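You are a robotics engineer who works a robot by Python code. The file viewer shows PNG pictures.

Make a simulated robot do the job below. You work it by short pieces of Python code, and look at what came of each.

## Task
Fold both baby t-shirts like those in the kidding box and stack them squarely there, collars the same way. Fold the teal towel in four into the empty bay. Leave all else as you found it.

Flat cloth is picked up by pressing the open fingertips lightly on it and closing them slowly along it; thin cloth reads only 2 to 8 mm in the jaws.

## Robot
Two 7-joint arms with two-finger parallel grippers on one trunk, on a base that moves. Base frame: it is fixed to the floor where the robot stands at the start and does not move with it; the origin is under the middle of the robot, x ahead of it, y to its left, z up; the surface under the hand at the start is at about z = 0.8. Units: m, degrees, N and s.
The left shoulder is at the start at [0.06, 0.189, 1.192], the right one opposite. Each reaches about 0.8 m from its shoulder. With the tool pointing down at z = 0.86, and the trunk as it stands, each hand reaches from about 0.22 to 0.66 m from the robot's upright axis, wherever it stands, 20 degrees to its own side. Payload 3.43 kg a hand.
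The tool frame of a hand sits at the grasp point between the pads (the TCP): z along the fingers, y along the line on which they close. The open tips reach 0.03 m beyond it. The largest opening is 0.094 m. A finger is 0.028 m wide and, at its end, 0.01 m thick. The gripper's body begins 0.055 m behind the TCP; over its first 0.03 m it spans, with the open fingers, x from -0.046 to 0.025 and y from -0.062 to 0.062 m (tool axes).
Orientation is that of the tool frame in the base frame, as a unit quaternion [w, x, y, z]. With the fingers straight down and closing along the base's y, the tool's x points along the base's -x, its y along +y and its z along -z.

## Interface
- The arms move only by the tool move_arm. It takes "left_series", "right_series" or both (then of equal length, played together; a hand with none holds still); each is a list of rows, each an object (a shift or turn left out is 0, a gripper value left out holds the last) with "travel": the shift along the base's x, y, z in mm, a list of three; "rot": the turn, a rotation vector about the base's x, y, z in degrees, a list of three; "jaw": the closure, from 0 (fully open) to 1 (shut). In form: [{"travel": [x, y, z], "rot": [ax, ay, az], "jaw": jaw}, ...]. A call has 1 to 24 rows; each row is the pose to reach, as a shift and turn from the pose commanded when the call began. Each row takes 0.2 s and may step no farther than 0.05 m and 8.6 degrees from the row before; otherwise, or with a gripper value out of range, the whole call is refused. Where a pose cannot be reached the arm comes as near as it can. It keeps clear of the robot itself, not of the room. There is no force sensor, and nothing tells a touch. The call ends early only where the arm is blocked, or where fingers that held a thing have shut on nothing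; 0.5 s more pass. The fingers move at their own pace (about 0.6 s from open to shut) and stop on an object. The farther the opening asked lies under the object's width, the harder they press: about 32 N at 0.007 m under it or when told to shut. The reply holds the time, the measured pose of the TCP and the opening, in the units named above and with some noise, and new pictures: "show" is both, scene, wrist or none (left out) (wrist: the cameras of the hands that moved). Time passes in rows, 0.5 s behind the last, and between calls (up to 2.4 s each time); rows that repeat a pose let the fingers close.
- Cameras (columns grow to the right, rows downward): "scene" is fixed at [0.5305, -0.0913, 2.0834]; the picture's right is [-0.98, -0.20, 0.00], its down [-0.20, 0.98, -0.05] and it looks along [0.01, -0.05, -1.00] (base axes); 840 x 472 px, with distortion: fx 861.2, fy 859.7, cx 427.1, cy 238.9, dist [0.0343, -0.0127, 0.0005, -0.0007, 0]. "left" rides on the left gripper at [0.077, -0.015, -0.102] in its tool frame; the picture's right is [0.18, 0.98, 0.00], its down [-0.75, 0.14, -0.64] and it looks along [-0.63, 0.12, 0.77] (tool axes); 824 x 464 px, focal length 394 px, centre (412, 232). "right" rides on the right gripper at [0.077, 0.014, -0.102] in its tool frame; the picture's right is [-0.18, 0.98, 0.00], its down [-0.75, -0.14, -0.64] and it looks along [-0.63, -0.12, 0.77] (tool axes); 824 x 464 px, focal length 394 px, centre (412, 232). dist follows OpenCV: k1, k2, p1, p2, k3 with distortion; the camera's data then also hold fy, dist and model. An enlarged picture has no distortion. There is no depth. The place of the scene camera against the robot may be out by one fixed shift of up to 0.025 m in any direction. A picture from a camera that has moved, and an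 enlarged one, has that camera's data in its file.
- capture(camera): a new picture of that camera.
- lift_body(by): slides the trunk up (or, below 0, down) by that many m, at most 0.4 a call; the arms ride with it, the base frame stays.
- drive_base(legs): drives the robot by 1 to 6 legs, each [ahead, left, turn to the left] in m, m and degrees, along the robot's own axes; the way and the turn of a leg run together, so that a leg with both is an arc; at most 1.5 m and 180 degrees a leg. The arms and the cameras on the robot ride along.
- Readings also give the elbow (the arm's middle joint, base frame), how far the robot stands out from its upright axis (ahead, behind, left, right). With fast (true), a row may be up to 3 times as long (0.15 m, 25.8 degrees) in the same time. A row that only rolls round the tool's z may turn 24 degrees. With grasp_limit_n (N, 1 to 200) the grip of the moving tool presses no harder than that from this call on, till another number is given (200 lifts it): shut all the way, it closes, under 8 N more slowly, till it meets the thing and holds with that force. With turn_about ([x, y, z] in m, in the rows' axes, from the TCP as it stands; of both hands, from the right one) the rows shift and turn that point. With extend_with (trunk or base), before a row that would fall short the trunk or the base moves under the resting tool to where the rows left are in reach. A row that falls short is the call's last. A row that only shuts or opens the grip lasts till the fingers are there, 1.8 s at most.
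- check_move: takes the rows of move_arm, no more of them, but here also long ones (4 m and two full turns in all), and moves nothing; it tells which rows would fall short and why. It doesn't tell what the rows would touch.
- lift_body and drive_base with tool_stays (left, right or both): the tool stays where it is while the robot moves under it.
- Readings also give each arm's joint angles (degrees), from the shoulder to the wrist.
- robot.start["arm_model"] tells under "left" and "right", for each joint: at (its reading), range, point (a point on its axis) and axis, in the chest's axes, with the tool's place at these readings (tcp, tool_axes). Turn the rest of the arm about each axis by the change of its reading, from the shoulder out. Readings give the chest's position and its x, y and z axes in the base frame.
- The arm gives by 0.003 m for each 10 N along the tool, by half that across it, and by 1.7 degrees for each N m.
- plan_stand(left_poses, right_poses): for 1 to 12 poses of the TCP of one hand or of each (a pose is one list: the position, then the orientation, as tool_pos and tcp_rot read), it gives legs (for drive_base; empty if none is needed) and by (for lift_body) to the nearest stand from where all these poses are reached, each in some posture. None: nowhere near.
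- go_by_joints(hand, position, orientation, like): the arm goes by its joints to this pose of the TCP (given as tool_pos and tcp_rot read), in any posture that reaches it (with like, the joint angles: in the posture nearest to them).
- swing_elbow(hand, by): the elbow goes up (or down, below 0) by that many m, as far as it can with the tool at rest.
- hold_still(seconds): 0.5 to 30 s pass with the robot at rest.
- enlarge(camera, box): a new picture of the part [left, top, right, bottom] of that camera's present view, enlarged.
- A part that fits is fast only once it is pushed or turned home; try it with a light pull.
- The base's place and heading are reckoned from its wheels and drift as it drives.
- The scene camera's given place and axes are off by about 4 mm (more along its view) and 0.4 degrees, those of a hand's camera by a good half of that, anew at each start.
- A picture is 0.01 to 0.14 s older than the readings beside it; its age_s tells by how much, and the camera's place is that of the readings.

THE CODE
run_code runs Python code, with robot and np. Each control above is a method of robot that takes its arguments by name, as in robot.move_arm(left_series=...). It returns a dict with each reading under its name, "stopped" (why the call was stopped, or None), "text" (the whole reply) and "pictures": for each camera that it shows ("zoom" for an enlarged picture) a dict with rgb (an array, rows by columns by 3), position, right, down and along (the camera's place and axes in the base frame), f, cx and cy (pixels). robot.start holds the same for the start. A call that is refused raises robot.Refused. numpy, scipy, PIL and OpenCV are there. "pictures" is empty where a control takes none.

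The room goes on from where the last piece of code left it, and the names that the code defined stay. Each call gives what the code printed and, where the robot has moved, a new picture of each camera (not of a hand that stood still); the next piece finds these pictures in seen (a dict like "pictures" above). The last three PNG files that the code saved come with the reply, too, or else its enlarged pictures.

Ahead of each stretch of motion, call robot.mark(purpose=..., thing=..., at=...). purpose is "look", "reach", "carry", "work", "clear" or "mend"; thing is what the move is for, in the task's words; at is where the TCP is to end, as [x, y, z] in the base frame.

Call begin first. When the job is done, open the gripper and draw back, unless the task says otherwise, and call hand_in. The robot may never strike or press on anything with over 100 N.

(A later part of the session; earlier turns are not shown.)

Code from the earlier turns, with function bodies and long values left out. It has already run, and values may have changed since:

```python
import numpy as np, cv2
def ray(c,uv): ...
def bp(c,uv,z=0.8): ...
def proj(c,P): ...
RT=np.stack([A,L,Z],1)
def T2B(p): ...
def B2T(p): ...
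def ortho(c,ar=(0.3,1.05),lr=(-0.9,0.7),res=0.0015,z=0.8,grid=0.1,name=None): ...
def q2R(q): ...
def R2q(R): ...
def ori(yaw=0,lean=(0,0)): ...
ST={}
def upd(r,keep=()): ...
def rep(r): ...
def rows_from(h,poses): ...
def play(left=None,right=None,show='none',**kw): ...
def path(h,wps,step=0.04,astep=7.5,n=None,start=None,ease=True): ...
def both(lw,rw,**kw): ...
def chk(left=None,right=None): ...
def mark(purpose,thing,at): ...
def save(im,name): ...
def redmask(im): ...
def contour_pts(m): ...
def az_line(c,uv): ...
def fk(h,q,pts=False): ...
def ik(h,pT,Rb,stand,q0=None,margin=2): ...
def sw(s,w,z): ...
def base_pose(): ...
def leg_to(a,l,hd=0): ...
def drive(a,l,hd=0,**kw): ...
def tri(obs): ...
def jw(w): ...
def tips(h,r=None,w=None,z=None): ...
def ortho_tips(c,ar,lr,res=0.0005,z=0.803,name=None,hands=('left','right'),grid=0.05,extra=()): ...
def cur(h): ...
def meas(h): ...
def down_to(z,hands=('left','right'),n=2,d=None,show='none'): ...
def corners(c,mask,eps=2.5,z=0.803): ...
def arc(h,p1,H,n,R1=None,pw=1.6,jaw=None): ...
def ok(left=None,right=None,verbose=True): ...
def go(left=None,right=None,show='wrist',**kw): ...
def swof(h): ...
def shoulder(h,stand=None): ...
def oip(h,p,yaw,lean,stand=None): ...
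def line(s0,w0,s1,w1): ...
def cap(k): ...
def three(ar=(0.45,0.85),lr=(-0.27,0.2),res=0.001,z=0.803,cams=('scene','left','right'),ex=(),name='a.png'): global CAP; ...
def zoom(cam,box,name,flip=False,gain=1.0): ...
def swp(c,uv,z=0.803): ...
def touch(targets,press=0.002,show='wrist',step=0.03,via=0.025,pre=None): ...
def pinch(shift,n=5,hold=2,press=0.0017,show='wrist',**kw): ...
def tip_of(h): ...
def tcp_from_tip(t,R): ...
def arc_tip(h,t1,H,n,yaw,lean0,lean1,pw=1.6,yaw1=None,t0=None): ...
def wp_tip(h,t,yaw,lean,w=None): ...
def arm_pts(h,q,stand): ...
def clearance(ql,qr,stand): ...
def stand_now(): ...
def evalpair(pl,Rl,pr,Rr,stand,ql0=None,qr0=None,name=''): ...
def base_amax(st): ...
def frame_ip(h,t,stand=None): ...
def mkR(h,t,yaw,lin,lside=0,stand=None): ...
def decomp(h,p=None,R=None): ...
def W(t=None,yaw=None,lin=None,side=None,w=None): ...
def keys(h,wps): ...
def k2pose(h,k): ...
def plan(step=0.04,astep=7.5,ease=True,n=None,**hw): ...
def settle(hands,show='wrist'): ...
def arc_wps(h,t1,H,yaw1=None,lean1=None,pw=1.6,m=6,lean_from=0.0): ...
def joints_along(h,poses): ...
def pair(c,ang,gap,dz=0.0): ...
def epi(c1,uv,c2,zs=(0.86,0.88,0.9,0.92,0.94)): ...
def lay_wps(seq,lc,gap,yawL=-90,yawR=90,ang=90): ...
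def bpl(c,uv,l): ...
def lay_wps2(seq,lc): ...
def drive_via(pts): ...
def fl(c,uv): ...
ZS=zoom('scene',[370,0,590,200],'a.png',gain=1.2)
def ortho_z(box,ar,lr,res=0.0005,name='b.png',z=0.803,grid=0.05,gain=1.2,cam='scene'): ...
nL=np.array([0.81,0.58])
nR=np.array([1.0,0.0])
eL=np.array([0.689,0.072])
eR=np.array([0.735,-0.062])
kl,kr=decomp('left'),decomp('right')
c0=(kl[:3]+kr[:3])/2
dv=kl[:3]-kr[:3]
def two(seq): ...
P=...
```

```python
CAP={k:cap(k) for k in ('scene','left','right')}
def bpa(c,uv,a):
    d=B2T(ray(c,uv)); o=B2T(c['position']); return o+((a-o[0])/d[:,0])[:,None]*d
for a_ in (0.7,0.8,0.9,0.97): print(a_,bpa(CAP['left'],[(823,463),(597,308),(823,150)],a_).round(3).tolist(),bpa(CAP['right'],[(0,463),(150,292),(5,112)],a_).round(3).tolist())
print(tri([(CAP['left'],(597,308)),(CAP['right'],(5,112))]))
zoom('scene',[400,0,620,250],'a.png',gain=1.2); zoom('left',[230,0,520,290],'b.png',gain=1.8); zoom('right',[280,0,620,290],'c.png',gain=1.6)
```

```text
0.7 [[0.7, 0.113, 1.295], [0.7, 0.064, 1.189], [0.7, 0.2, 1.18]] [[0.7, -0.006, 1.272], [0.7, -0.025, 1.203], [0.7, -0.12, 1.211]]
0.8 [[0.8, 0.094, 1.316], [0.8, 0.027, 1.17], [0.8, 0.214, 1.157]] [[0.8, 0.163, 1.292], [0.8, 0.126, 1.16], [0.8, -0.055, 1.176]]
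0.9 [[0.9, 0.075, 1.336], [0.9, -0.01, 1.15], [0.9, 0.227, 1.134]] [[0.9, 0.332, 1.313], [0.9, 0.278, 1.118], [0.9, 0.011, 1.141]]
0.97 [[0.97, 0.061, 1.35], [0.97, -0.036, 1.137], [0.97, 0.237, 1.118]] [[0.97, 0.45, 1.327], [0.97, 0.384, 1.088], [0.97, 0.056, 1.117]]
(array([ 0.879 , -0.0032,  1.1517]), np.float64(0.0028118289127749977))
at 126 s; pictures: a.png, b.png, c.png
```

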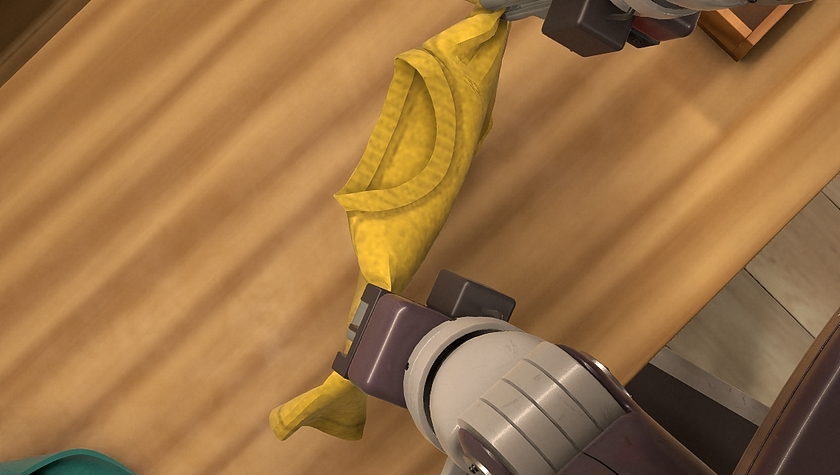

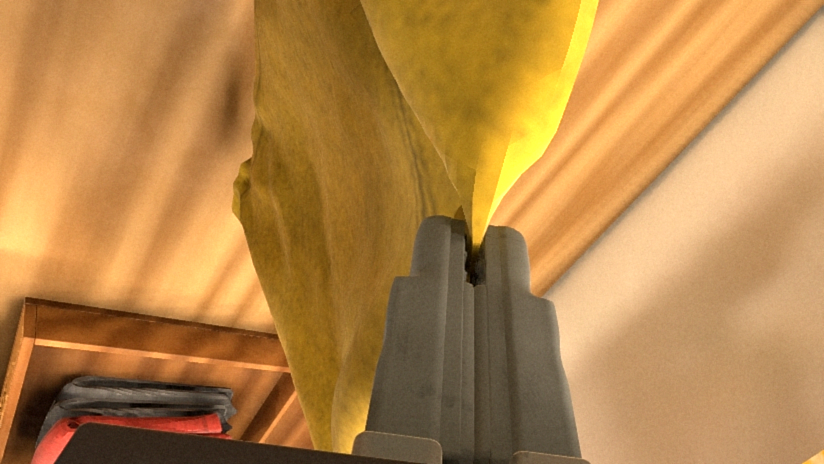

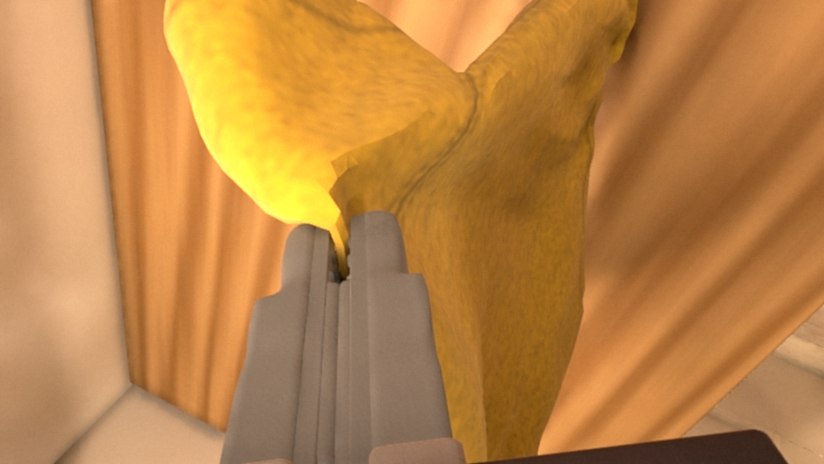

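```python
def wp_lean(h,t,yaw,leanvec,w=None):
    d,e=frame_ip(h,t); lv=np.array(leanvec,float); return W(np.array(t,float),yaw,lv@d,lv@e,w)
def dirv(deg): return np.array([np.cos(np.radians(deg)),np.sin(np.radians(deg))])
def lay_plan(ANG,cend,lin0=(48,48),lend=45,step=0.035):
    back=dirv(ANG-90)   # toward the hem
    lw=[];rw=[]
    rows=[(0.20,1.14,ANG-22,0.0,0.75),(0.345,1.125,ANG,0.0,1.0),(0.30,1.075,ANG,0.25,1),(0.20,1.0,ANG,0.6,1),(0.08,0.91,ANG,0.9,1),(0.01,0.858,ANG,1,1)]
    for dist,z,ang,mix,g in rows:
        a,b=pair(np.r_[np.array(cend)+dist*back,z],ang,0.212,0.008)
        for h,t,yaw,l0,out in (('left',a,ang-180,lin0[0],lw),('right',b,ang,lin0[1],rw)):
            d,e=frame_ip(h,t); lv=(1-mix)*l0*g*d+mix*lend*back; n=(1-mix)*l0*g+mix*lend; lv*=n/np.linalg.norm(lv)
            out.append(wp_lean(h,t,yaw,lv))
    return plan(step=step,astep=6,left=lw,right=rw)
for ANG,cend in ((165,(0.585,-0.135)),):
  for lin0 in ((48,48),(55,58)):
    P=lay_plan(ANG,cend,lin0); print(ANG,lin0,len(P['left']),ok(**P))
    QL=joints_along('left',P['left']);QR=joints_along('right',P['right']); st=stand_now()
    for i in list(range(0,len(QL),3))+[-1]:
        pts=arm_pts('right',QR[i],st); print(QL[i].round(0),QR[i].round(0),clearance(QL[i],QR[i],st),'R wrist',pts[4][0].round(2),'cam',pts[6][1].round(2))
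```

```text
left hand would fall short: row 19 (row 19: the arm would meet the other arm; short by 0.023 m and 3.0 degrees; another posture of the arm reaches the last pose; with extend_with the robot looks for a place from which the rows are in reach)
right hand would fall short: row 14, 15, 16, 17, 18, 19, 20, 21, 22, 23, 24 (row 14: joint 3, 7 at its end (1 is at the shoulder); short by 0.023 m and 2.0 degrees; another posture of the arm reaches the last pose; with extend_with the robot looks for a place from which the rows are in reach)
165 (48, 48) 27 False
[-19. -16.  29. 117.   0.  23. -58.] [ -8. -10.  30. 110.   0.  24. -95.] (np.float64(0.14), 5, 5) R wrist [ 0.54 -0.13  1.35] cam [ 0.62 -0.18  1.26]
[-17. -16.  29. 119.   0.  16. -47.] [ -10.   -2.   30.  101.    0.   19. -106.] (np.float64(0.142), 5, 5) R wrist [ 0.57 -0.11  1.34] cam [ 0.67 -0.14  1.26]
[-14. -16.  30. 122.   0.   7. -36.] [ -13.    8.   30.   91.    0.   15. -116.] (np.float64(0.137), 5, 4) R wrist [ 0.6  -0.06  1.32] cam [ 0.72 -0.08  1.26]
[ -3. -15.  34. 123.   0.  -8. -31.] [ -22.   26.   26.   73.    0.   10. -124.] (np.float64(0.125), 5, 4) R wrist [0.63 0.03 1.29] cam [0.76 0.04 1.26]
[-14.  -4.  33. 129.  34. -27. -54.] [ -19.   17.   60.   46.   36.   12. -163.] (np.float64(0.129), 5, 4) R wrist [0.64 0.01 1.24] cam [0.76 0.04 1.2 ]
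[-40.  14.  29. 126.  72. -42. -67.] [ -10.    7.   93.   21.   42.   26. -170.] (np.float64(0.084), 3, 2) R wrist [ 0.65 -0.06  1.19] cam [ 0.76 -0.04  1.14]
[-54.  31.  23. 115.  99. -46. -80.] [  -3.    9.   93.   23.   40.   33. -170.] (np.float64(0.025), 2, 1) R wrist [ 0.66 -0.11  1.16] cam [ 0.77 -0.09  1.09]
[-61.  47.  16. 101. 122. -52. -98.] [   4.   18.   93.   15.   37.   44. -170.] (np.float64(-0.021), 2, 1) R wrist [ 0.69 -0.16  1.13] cam [ 0.78 -0.15  1.04]
[ -67.   61.   11.   86.  136.  -59. -108.] [  11.   30.   93.    4.   34.   53. -170.] (np.float64(-0.039), 2, 1) R wrist [ 0.7  -0.21  1.09] cam [ 0.78 -0.2   0.99]
[ -70.   70.    7.   76.  143.  -64. -113.] [  15.   33.   93.    4.   31.   52. -170.] (np.float64(-0.034), 2, 1) R wrist [ 0.7  -0.24  1.07] cam [ 0.77 -0.24  0.96]
165 (55, 58) 27 True
[-19. -16.  29. 118.   0.  22. -58.] [ -8. -11.  31. 111.   0.  22. -95.] (np.float64(0.141), 5, 5) R wrist [ 0.53 -0.13  1.34] cam [ 0.61 -0.19  1.26]
[-18. -16.  27. 123.   0.  12. -48.] [  -9.   -5.   33.  105.    0.   13. -105.] (np.float64(0.144), 5, 5) R wrist [ 0.56 -0.12  1.33] cam [ 0.66 -0.15  1.26]
[-15. -16.  28. 128.  -1.  -1. -36.] [ -13.    3.   34.   97.    0.    2. -116.] (np.float64(0.136), 5, 4) R wrist [ 0.58 -0.08  1.3 ] cam [ 0.7  -0.1   1.26]
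[ -4. -14.  34. 128.   0. -20. -31.] [ -22.   21.   32.   79.   -0.   -7. -123.] (np.float64(0.12), 5, 3) R wrist [0.61 0.01 1.26] cam [0.74 0.03 1.24]
[-14.  -6.  38. 130.  27. -36. -46.] [ -19.   30.   27.   83.  -27.  -16. -100.] (np.float64(0.123), 5, 4) R wrist [0.63 0.   1.21] cam [0.75 0.02 1.19]
[-41.  13.  34. 125.  67. -46. -60.] [ -9.  32.  27.  93. -48. -29. -87.] (np.float64(0.085), 2, 1) R wrist [ 0.63 -0.08  1.16] cam [ 0.75 -0.05  1.13]
[-55.  29.  27. 115.  95. -47. -74.] [  2.  37.  27.  96. -62. -37. -83.] (np.float64(0.038), 2, 1) R wrist [ 0.64 -0.16  1.12] cam [ 0.75 -0.12  1.07]
[-62.  45.  19. 101. 120. -52. -95.] [ 11.  43.  26.  95. -75. -41. -79.] (np.float64(0.006), 2, 1) R wrist [ 0.64 -0.21  1.09] cam [ 0.75 -0.17  1.03]
[ -67.   60.   13.   86.  135.  -59. -107.] [ 20.  51.  25.  92. -88. -44. -77.] (np.float64(-0.015), 2, 0) R wrist [ 0.65 -0.27  1.05] cam [ 0.75 -0.23  0.98]
[ -70.   70.    9.   75.  143.  -64. -113.] [ 26.  57.  24.  89. -96. -45. -75.] (np.float64(-0.021), 2, 0) R wrist [ 0.65 -0.31  1.02] cam [ 0.74 -0.27  0.95]
at 126 s; pictures: scene
```

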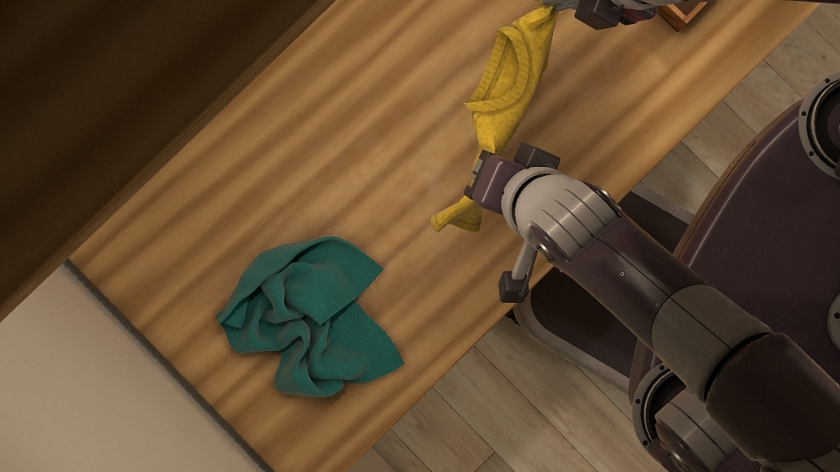

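```python
def lay_plan(ANG,cend,rows,lin0=(55,58),lend=(34,45),step=0.035):
    back=dirv(ANG-90); lw=[];rw=[]
    for dist,z,ang,mix,g in rows:
        a,b=pair(np.r_[np.array(cend)+dist*back,z],ang,0.213,0.008)
        for h,t,yaw,l0,le,out in (('left',a,ang-180,lin0[0],lend[0],lw),('right',b,ang,lin0[1],lend[1],rw)):
            d,e=frame_ip(h,t); lv=(1-mix)*l0*g*d+mix*le*back; n=(1-mix)*l0*g+mix*le; lv*=n/np.linalg.norm(lv)
            out.append(wp_lean(h,t,yaw,lv))
    return plan(step=step,astep=6,left=lw,right=rw)
ANG=166; cend=(0.585,-0.135)
rows=[(0.21,1.14,ANG-22,0.0,0.75),(0.375,1.125,ANG,0.0,1.0),(0.345,1.085,ANG,0.1,1),(0.28,1.062,ANG,0.3,1),(0.19,0.995,ANG,0.6,1),(0.08,0.91,ANG,0.9,1),(0.0,0.86,ANG,1,1)]
P=lay_plan(ANG,cend,rows,lin0=(52,58)); print(len(P['left']),ok(**P))
QL=joints_along('left',P['left']);QR=joints_along('right',P['right']); st=stand_now()
for i in list(range(0,len(QL),3))+[-1]:
    pts=arm_pts('right',QR[i],st); print(QL[i].round(0),QR[i].round(0),clearance(QL[i],QR[i],st),'R wrist',pts[4][0].round(2),'cam',pts[6][1].round(2))
```

```text
29 True
[-19. -16.  29. 118.   0.  22. -58.] [ -8. -11.  31. 111.   0.  22. -95.] (np.float64(0.14), 5, 5) R wrist [ 0.53 -0.13  1.35] cam [ 0.61 -0.18  1.26]
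[-17. -16.  27. 122.   0.  15. -49.] [ -10.   -6.   32.  105.    0.   14. -105.] (np.float64(0.141), 5, 5) R wrist [ 0.55 -0.11  1.33] cam [ 0.65 -0.15  1.26]
[-14. -16.  27. 125.   0.   5. -39.] [ -13.    2.   34.   97.    0.    5. -114.] (np.float64(0.137), 5, 4) R wrist [ 0.58 -0.08  1.31] cam [ 0.69 -0.1   1.26]
[ -5. -15.  31. 126.  -0.  -9. -34.] [ -21.   17.   32.   82.   -0.   -3. -120.] (np.float64(0.123), 5, 4) R wrist [ 0.61 -0.    1.28] cam [0.73 0.   1.25]
[  3. -11.  36. 124.   0. -21. -33.] [ -26.   33.   28.   67.   -0.   -6. -124.] (np.float64(0.113), 5, 3) R wrist [0.63 0.07 1.24] cam [0.76 0.09 1.23]
[-20.  -4.  36. 130.  35. -31. -48.] [-16.  29.  28.  88. -33. -21. -97.] (np.float64(0.125), 5, 4) R wrist [ 0.62 -0.03  1.2 ] cam [ 0.75 -0.    1.17]
[-44.  16.  30. 125.  72. -38. -61.] [ -4.  33.  29.  95. -53. -34. -88.] (np.float64(0.086), 2, 1) R wrist [ 0.63 -0.12  1.14] cam [ 0.75 -0.08  1.1 ]
[-54.  34.  19. 116. 104. -38. -83.] [  6.  39.  28.  96. -69. -40. -82.] (np.float64(0.042), 2, 1) R wrist [ 0.64 -0.18  1.1 ] cam [ 0.75 -0.14  1.05]
[ -61.   49.   12.  102.  129.  -45. -103.] [ 15.  47.  26.  93. -83. -43. -77.] (np.float64(0.01), 2, 1) R wrist [ 0.65 -0.24  1.07] cam [ 0.75 -0.2   1.01]
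[ -66.   61.    7.   89.  143.  -51. -112.] [ 24.  54.  24.  90. -95. -45. -75.] (np.float64(-0.012), 2, 0) R wrist [ 0.65 -0.3   1.03] cam [ 0.75 -0.25  0.96]
[ -67.   65.    6.   84.  146.  -53. -115.] [ 27.  57.  24.  88. -99. -46. -74.] (np.float64(-0.017), 2, 0) R wrist [ 0.65 -0.32  1.02] cam [ 0.74 -0.27  0.95]
at 126 s; pictures: scene
```

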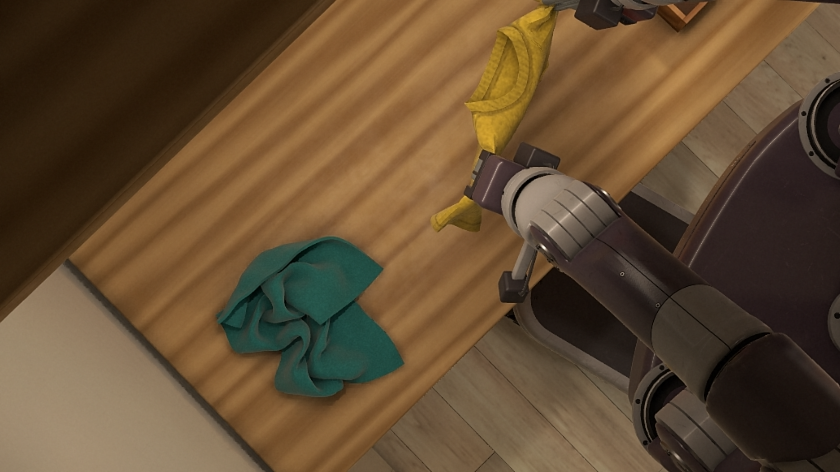

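```python
P=lay_plan(ANG,cend,rows[:5],lin0=(52,58)); print(len(P['left']))
r=go(**P)
zoom('scene',[280,0,620,280],'a.png',gain=1.2)
```

```text
21
left tcp [0.5109 0.0644 1.0213] z [ 0.55  0.37 -0.75] y [0.09 0.87 0.49] w 0.003 J [-45.2, 17.5, 28.0, 126.4, 72.4, -38.3, -59.6] elb [0.33 0.03 1.44]
right tcp [0.7209 0.0051 1.0099] z [ 0.44  0.63 -0.64] y [-0.05 -0.7  -0.72] w 0.003 J [-3.7, 23.5, 46.1, 84.1, -58.1, -31.7, -81.8] elb [ 0.49 -0.17  1.37]
t 131.2 base [ 0.1663 -0.0799] 15.6 chest z 1.201 stopped None
at 132 s; pictures: scene, right, left, a.png
```

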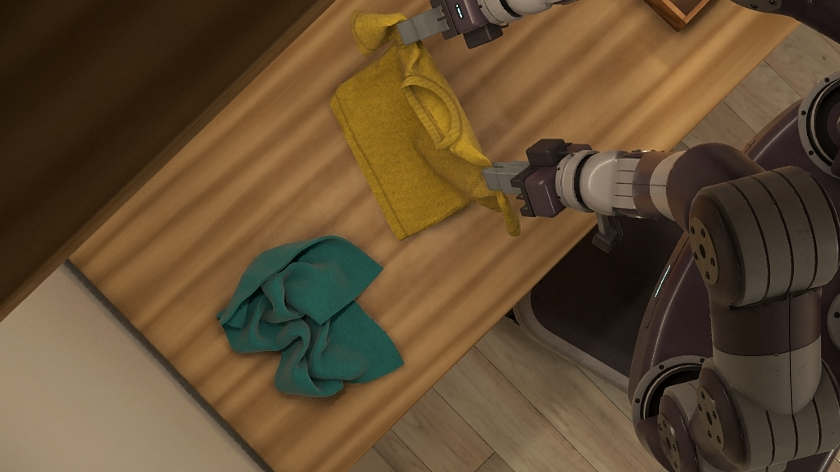

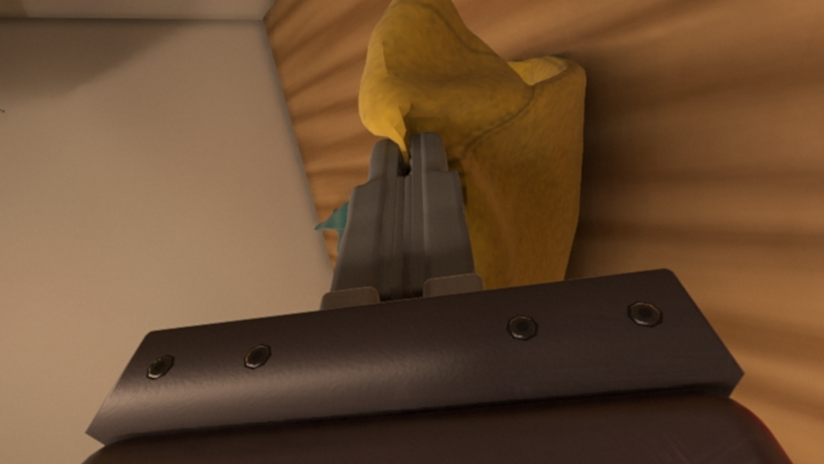

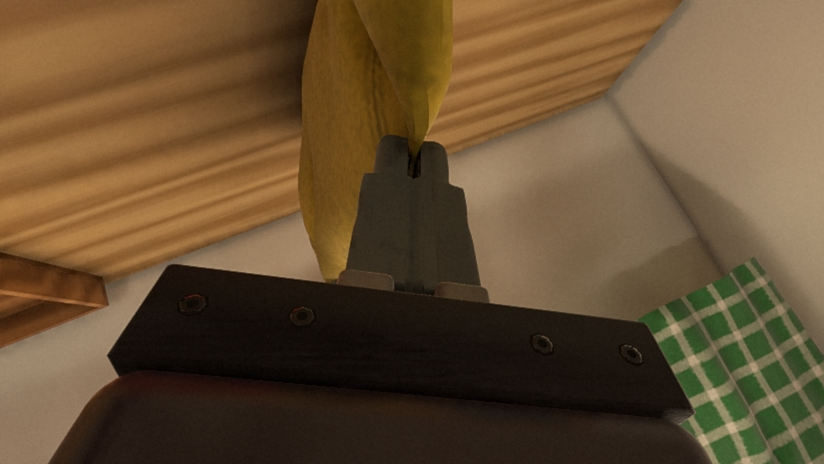

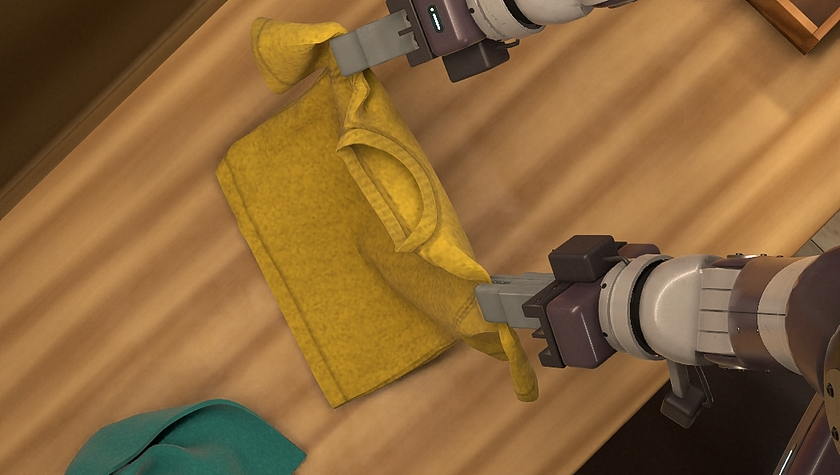

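```python
rows2=[(0.085,0.915,ANG,0.9,1),(0.015,0.865,ANG,1,1),(0.0,0.835,ANG,1,1)]
P=lay_plan(ANG,cend,rows2,lin0=(52,58),lend=(38,47),step=0.028); print(len(P['left']))
r=go(**P)
zoom('scene',[300,0,660,260],'a.png',gain=1.2)
```

```text
10
left tcp [ 0.4776 -0.1278  0.8622] z [ 0.15  0.6  -0.79] y [0.19 0.76 0.62] w 0.003 J [-68.9, 71.7, 4.1, 79.9, 145.0, -56.2, -112.6] elb [ 0.36 -0.13  1.26]
right tcp [ 0.6821 -0.1813  0.8514] z [ 0.17  0.71 -0.68] y [-0.16 -0.66 -0.73] w 0.003 J [27.6, 54.5, 39.1, 73.8, -99.8, -47.9, -72.8] elb [ 0.55 -0.31  1.25]
t 134.8 base [ 0.1663 -0.0799] 15.6 chest z 1.201 stopped None
at 135 s; pictures: scene, right, left, a.png
```

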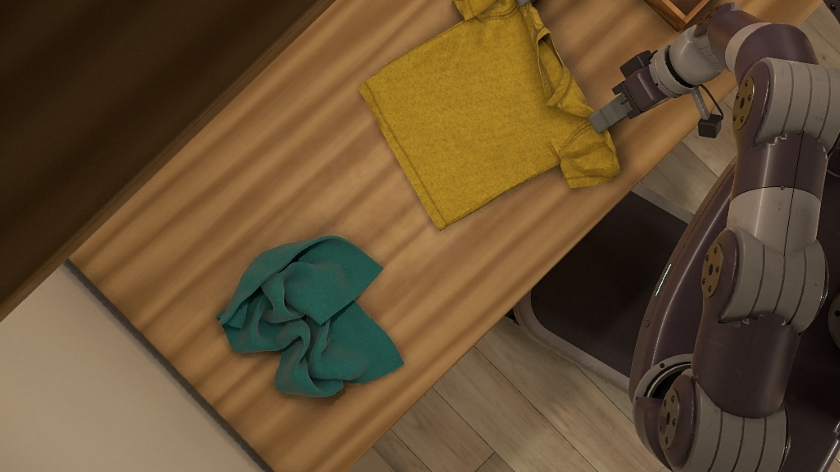

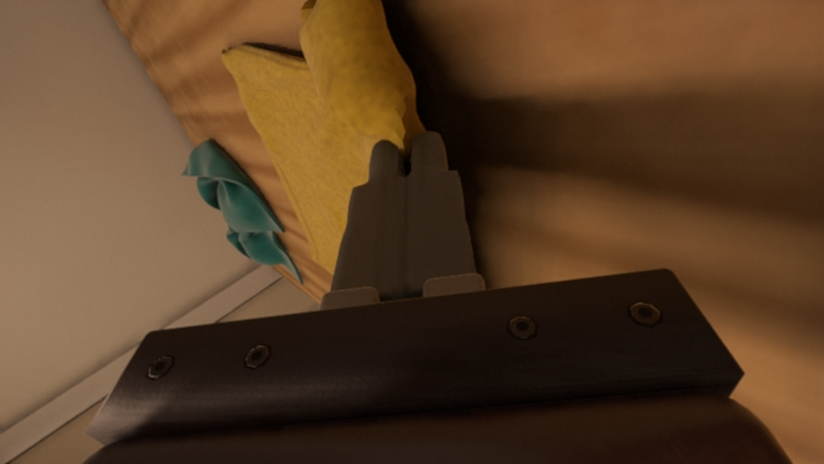

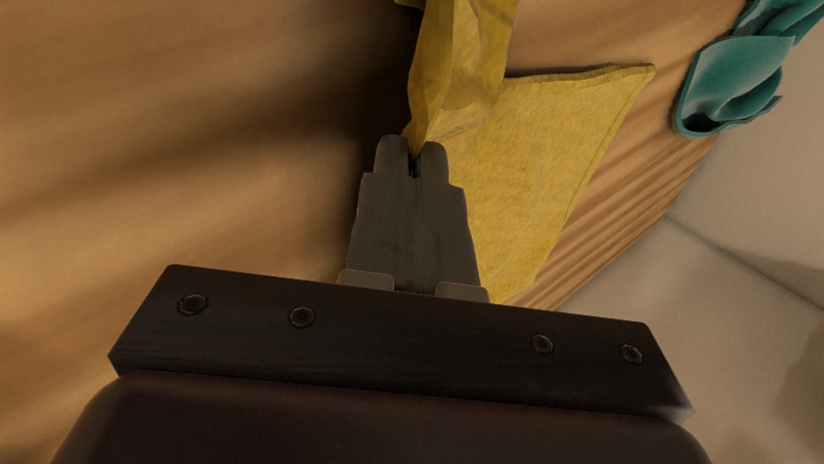

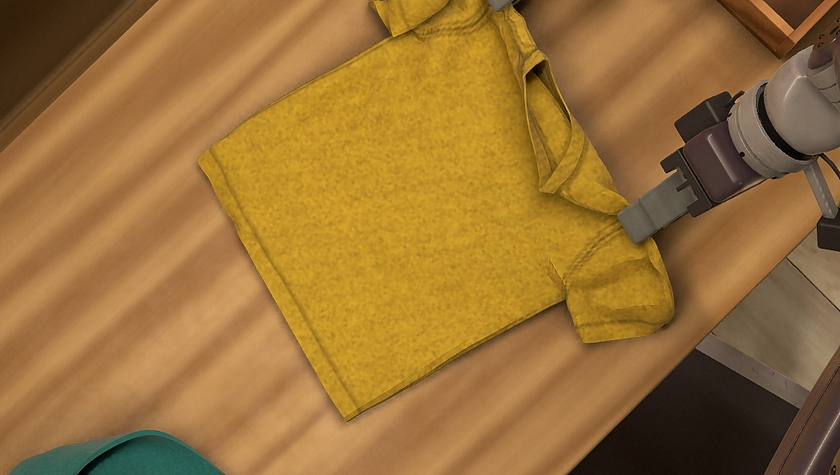

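```python
back=dirv(ANG-90)
def shift_wp(h,d,w=None,lean=None,yaw=None):
    k=decomp(h); t=k[:3]+np.array(d); z=(RT.T@ST[h]['R'])[:,2]; ang=np.degrees(np.arccos(-z[2])); lv=ang*z[:2]/max(np.linalg.norm(z[:2]),1e-9)
    return wp_lean(h,t,k[3] if yaw is None else yaw,lv if lean is None else lean,w)
ac=dirv(ANG)
r=go(**plan(step=0.01,left=[shift_wp('left',np.r_[-0.005*ac-0.004*back,-0.019])],right=[shift_wp('right',np.r_[0.005*ac-0.004*back,-0.018])]))
zoom('scene',[440,0,660,200],'a.png',gain=1.2)
```

```text
left tcp [ 0.4811 -0.1328  0.8438] z [ 0.15  0.6  -0.79] y [0.19 0.76 0.62] w 0.003 J [-68.9, 75.7, 3.5, 75.6, 145.3, -56.9, -113.1] elb [ 0.36 -0.14  1.24]
right tcp [ 0.6763 -0.1846  0.8338] z [ 0.17  0.71 -0.68] y [-0.17 -0.66 -0.73] w 0.003 J [28.2, 57.2, 39.7, 71.9, -99.1, -47.8, -74.8] elb [ 0.55 -0.31  1.23]
t 136.0 base [ 0.1663 -0.0799] 15.6 chest z 1.201 stopped None
at 136 s; pictures: scene, right, left, a.png
```

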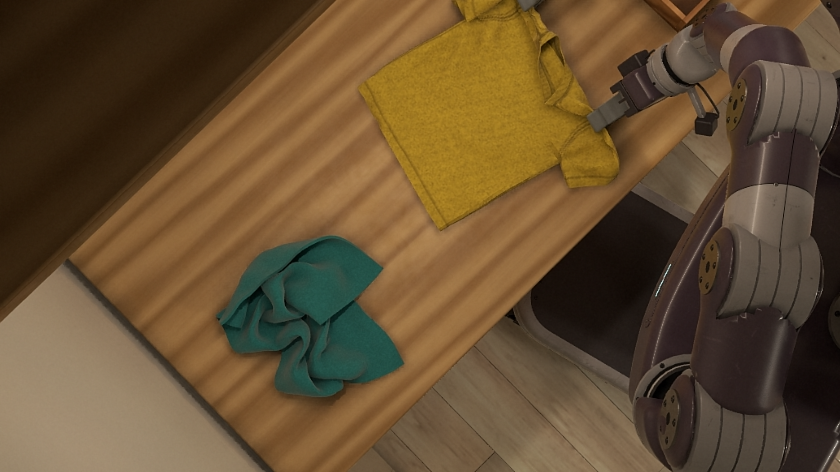

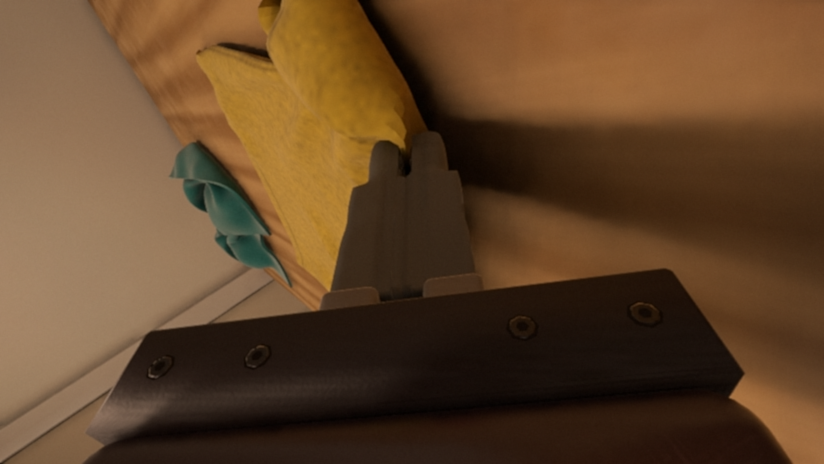

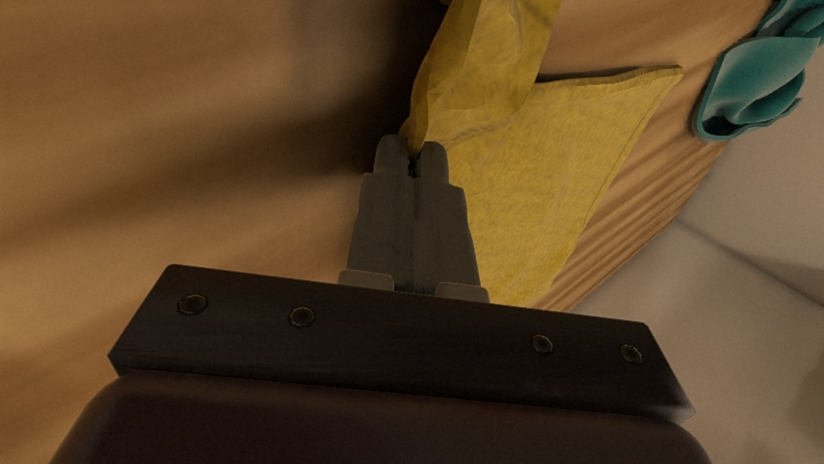

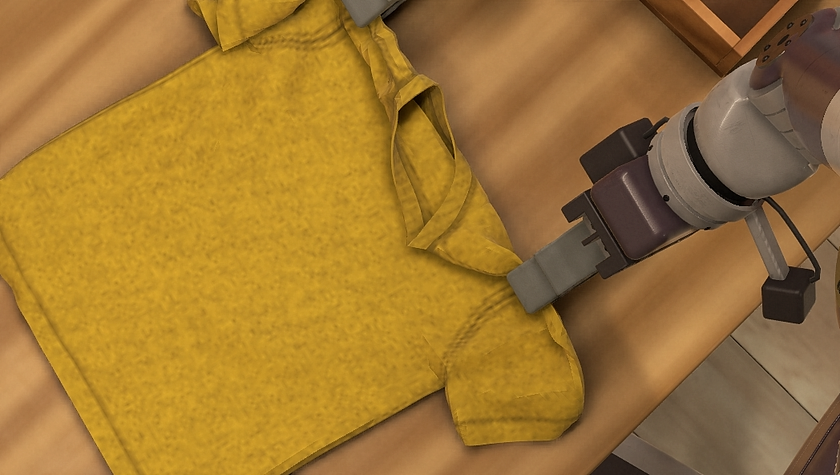

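```python
mark('clear','yellow baby t-shirt',[0.58,-0.16,0.92])
lw=[shift_wp('left',np.r_[-0.004*back,0.006],0.024),shift_wp('left',np.r_[-0.026*back,0.016],0.028),shift_wp('left',np.r_[-0.032*back,0.06]),shift_wp('left',np.r_[-0.02*back,0.10],lean=36*back)]
rw=[shift_wp('right',np.r_[-0.004*back,0.006],0.024),shift_wp('right',np.r_[-0.026*back,0.018],0.028),shift_wp('right',np.r_[-0.032*back,0.065]),shift_wp('right',np.r_[-0.02*back,0.10],lean=36*back)]
P=plan(step=0.02,left=lw,right=rw)
for h in P: P[h].insert(0,(ST[h]['p']+[0,0,0.003],ST[h]['R'],jw(0.018)))
r=go(**P)
ZS=zoom('scene',[350,0,680,250],'a.png',gain=1.2)
ortho(ZS,(0.36,0.86),(-0.26,0.24),0.0007,0.803,0.05,name='b.png');
```

```text
left hand would fall short: row 7, 8 (row 7: the arm would meet the other arm; short by 0.018 m and 1.0 degrees; the last pose is in reach with the trunk moved by 0.05 m; with extend_with the robot looks for a place from which the rows are in reach)
Traceback (most recent call last):
  File "code71", line 7, in <module>
    r=go(**P)
  File "code18", line 12, in go
    if not ok(left,right): raise RuntimeError('not in reach, not moved')
                           ^^^^^^^^^^^^^^^^^^^^^^^^^^^^^^^^^^^^^^^^^^^^^
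RuntimeError: not in reach, not moved
at 136 s; pictures: scene
```

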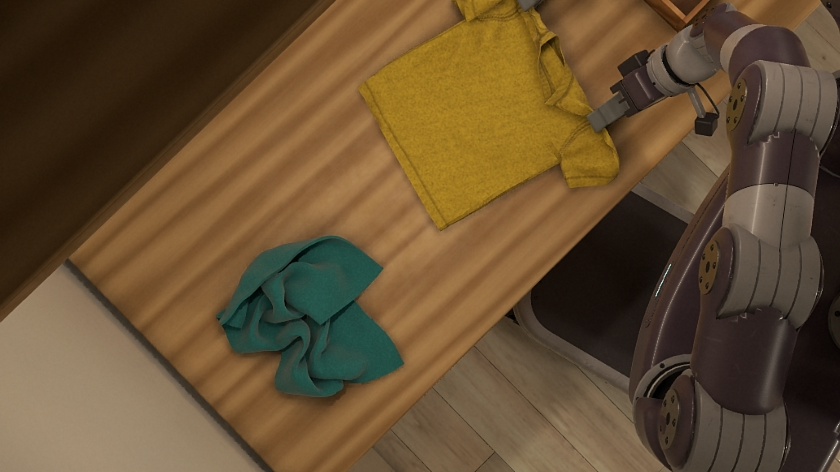

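```python
lw=[shift_wp('left',np.r_[-0.004*back,0.006],0.024),shift_wp('left',np.r_[-0.02*back,0.02],0.028),shift_wp('left',np.r_[-0.012*back,0.06],lean=34*dirv(65)),W([0.50,-0.02,0.93],-20,30,12),W([0.50,0.10,0.93],-40,26,0)]
rw=[shift_wp('right',np.r_[-0.004*back,0.006],0.024),shift_wp('right',np.r_[-0.026*back,0.018],0.028),shift_wp('right',np.r_[-0.032*back,0.06]),shift_wp('right',np.r_[-0.03*back,0.085],lean=45*back),shift_wp('right',np.r_[-0.02*back,0.10],lean=42*back)]
P=plan(step=0.025,left=lw,right=rw)
for h in P: P[h].insert(0,(ST[h]['p']+[0,0,0.003],ST[h]['R'],jw(0.018)))
r=go(**P)
ZS=zoom('scene',[350,0,680,250],'a.png',gain=1.2)
ortho(ZS,(0.36,0.86),(-0.26,0.24),0.0007,0.803,0.05,name='b.png');
```

```text
left tcp [0.4866 0.1013 0.957 ] z [ 0.44 -0.02 -0.9 ] y [0.58 0.77 0.26] w 0.0281 J [-18.2, 11.0, 46.7, 121.5, -0.7, -25.5, -36.5] elb [0.36 0.11 1.41]
right tcp [ 0.6723 -0.2018  0.9357] z [ 0.16  0.65 -0.74] y [-0.18 -0.72 -0.67] w 0.0281 J [29.3, 37.3, 37.2, 87.9, -108.1, -45.1, -64.4] elb [ 0.53 -0.31  1.34]
t 139.9 base [ 0.1663 -0.0799] 15.6 chest z 1.1999 stopped None
at 140 s; pictures: scene, right, left, a.png, b.png
```

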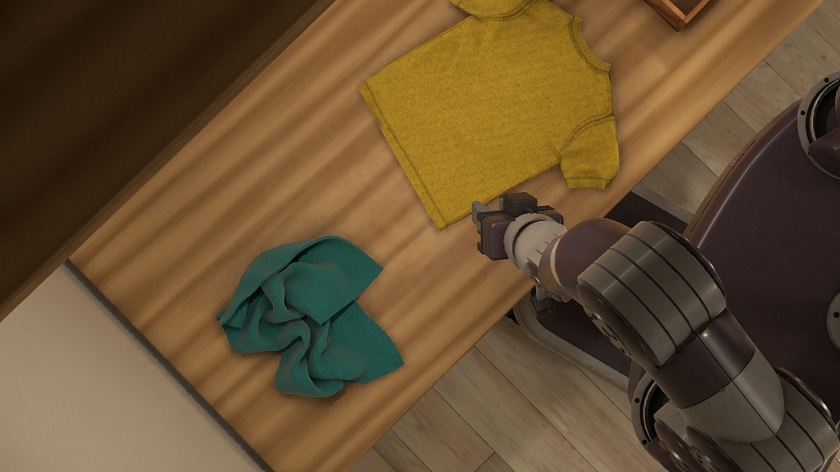

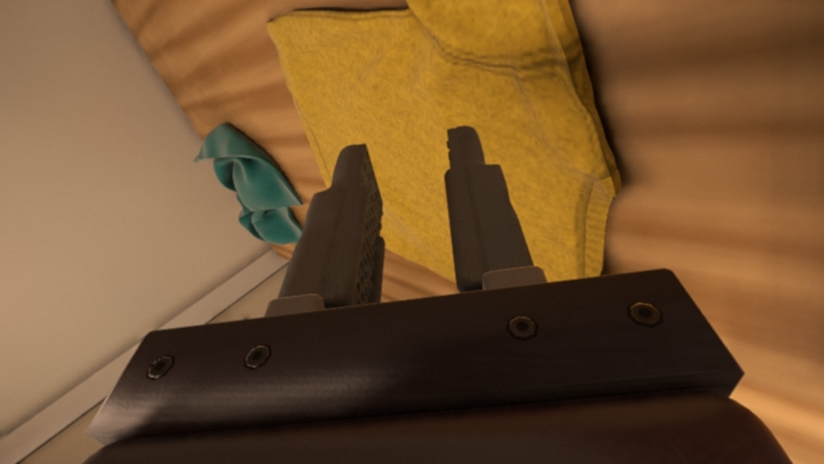

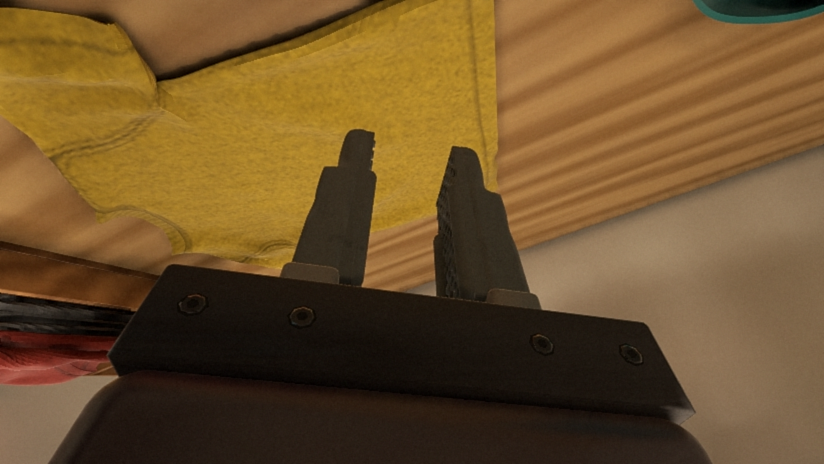

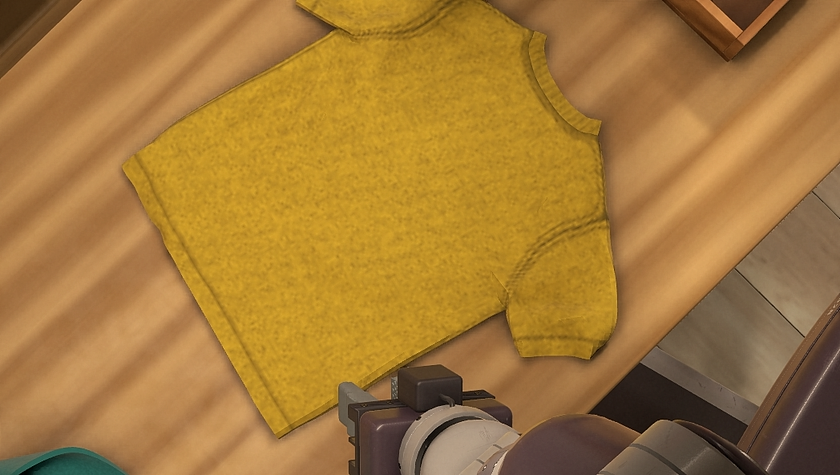

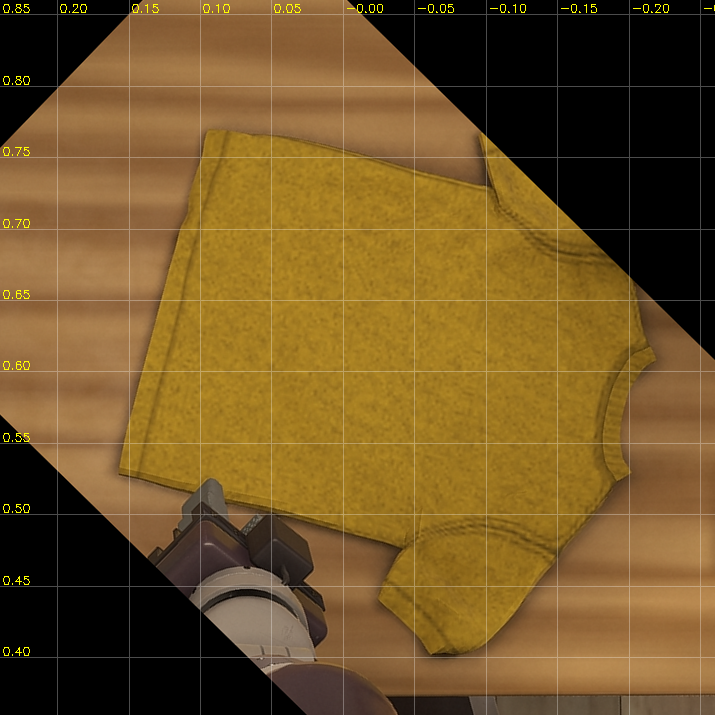

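```python
O=np.array([0.6495,0.126])+[0.002,0]; U=np.array([-0.235,-0.972]); V=np.array([0.972,-0.235])
ex=[line(-0.02,-0.074,0.37,-0.074),line(-0.02,0,0.37,0),line(-0.02,0.074,0.37,0.074)]
mark('reach','yellow baby t-shirt, near sleeve and hem corner',sw(0.25,-0.18,0.83))
drive(0.178,-0.02,0)
print(decomp('left'),decomp('right'))
YL,YR=-103.6,76.4
P=plan(left=[W([0.55,0.11,0.90],-80,12,0,0.032),W(sw(0.026,-0.111,0.84),YL,0,0,0.032)],right=[W([0.54,-0.2,0.92],110,32,8,0.034),W(sw(0.25,-0.181,0.845),YR,0,0,0.034)])
r=go(**P)
three(ar=(0.36,0.62),lr=(-0.17,0.2),res=0.0008,cams=('left','right'),ex=ex)
```

```text
left tcp [0.5364 0.0657 0.9573] z [ 0.42 -0.14 -0.9 ] y [0.76 0.59 0.26] w 0.0281 J [-18.4, 11.1, 46.7, 121.4, -0.3, -25.5, -36.7] elb [0.41 0.11 1.41]
right tcp [ 0.6326 -0.2755  0.9358] z [ 0.33  0.59 -0.74] y [-0.37 -0.64 -0.67] w 0.0281 J [29.3, 37.3, 37.2, 87.9, -108.1, -45.1, -64.5] elb [ 0.46 -0.34  1.34]
t 141.3 base [ 0.1797 -0.0225] -0.2 chest z 1.1998 stopped None
[  0.549    0.0614   0.9304 -55.4175  26.2755  -0.0717   0.028 ] [  0.6427  -0.258    0.9137 150.0283  16.6568  39.0101   0.028 ]
left tcp [0.5382 0.1278 0.8694] z [ 0. -0. -1.] y [ 0.97 -0.23  0.  ] w 0.0311 J [-7.3, 34.1, 40.4, 102.3, 4.0, 3.0, -100.1] elb [0.49 0.13 1.34]
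right tcp [ 0.4177 -0.0736  0.8746] z [-0. -0. -1.] y [-0.97  0.23  0.  ] w 0.034 J [-37.7, 18.2, 60.0, 106.4, 1.8, -4.5, -40.8] elb [ 0.41 -0.08  1.35]
t 145.3 base [ 0.1797 -0.0225] -0.2 chest z 1.2026 stopped None
at 145 s; pictures: scene, right, left, a.png
```

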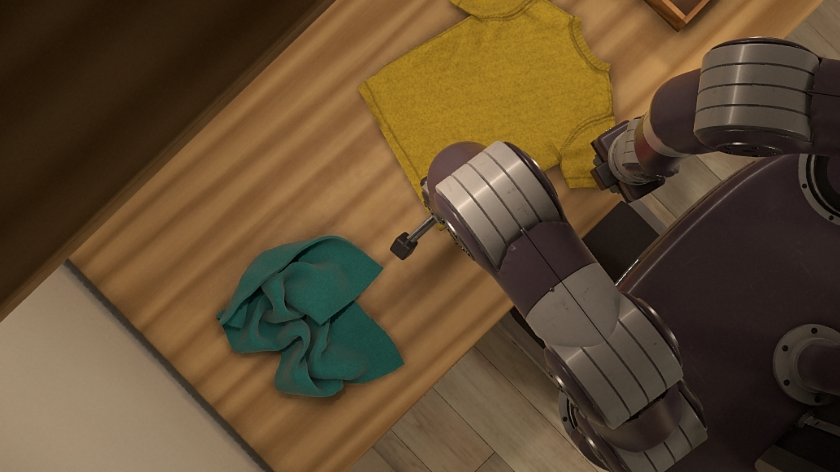

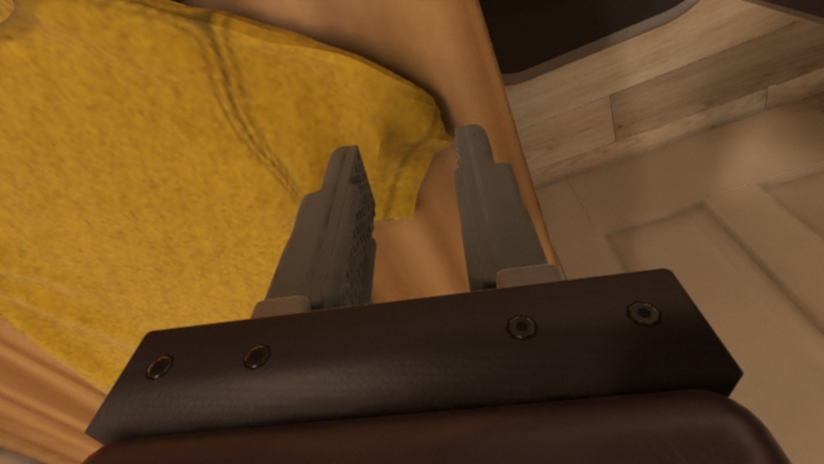

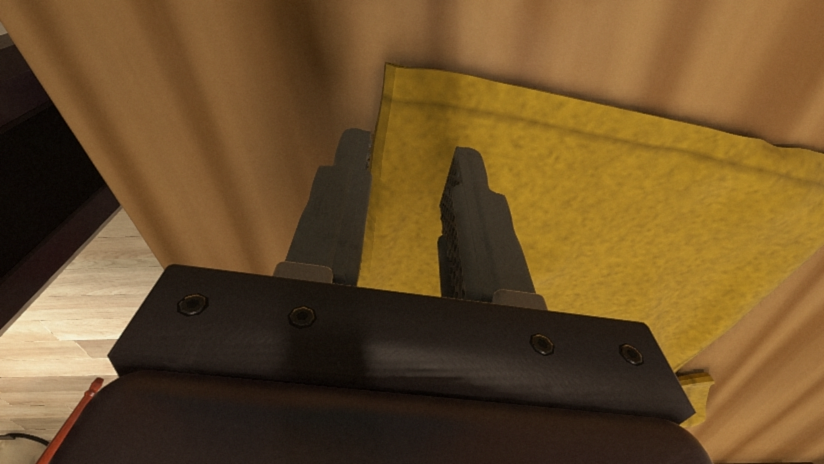

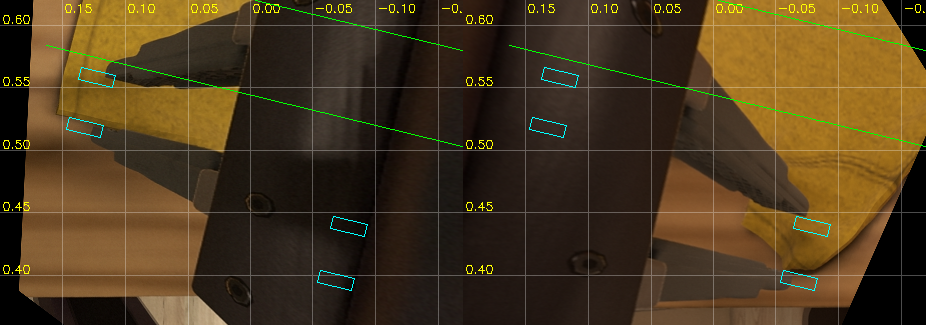

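```python
r=go(**plan(step=0.013,left=[W(sw(0.026,-0.114,0.8025))],right=[W(sw(0.251,-0.181,0.7965))]),show='none')
settle(['left','right'])
mark('work','yellow baby t-shirt, near side fold',sw(0.25,0.02,0.845))
r=pinch({'left':0.011*V,'right':0.012*V},n=4)
zoom('right',[310,50,490,190],'b.png',gain=1.5); zoom('left',[320,50,500,190],'c.png',gain=1.5)
print(swof('left'),swof('right'))
```

```text
left tcp [0.5347 0.1288 0.8345] z [ 0.01 -0.   -1.  ] y [ 0.97 -0.23  0.01] w 0.0311 J [-7.2, 36.7, 48.4, 93.4, 7.6, 1.1, -103.8] elb [0.49 0.13 1.31]
right tcp [ 0.417  -0.0742  0.8288] z [ 0.01 -0.   -1.  ] y [-0.97  0.23 -0.01] w 0.034 J [-37.5, 27.8, 63.1, 98.1, 1.4, -9.3, -40.5] elb [ 0.42 -0.07  1.31]
t 146.6 base [ 0.1797 -0.0225] -0.2 chest z 1.203 stopped None
give {'left': 0.002, 'right': 0.0023}
left tcp [0.5457 0.1259 0.8347] z [ 0. -0. -1.] y [ 0.97 -0.23  0.  ] w 0.0033 J [-7.6, 40.1, 42.1, 95.7, -1.2, 1.8, -94.6] elb [0.5  0.13 1.31]
right tcp [ 0.4287 -0.0774  0.829 ] z [-0. -0. -1.] y [-0.97  0.23 -0.  ] w 0.0037 J [-35.0, 27.8, 61.9, 97.5, 0.4, -7.2, -42.0] elb [ 0.43 -0.08  1.31]
t 148.4 base [ 0.1797 -0.0225] -0.2 chest z 1.2001 stopped None
[ 0.025  -0.1028  0.8347] [ 0.2501 -0.1688  0.829 ]
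at 148 s; pictures: scene, right, left, b.png, c.png
```

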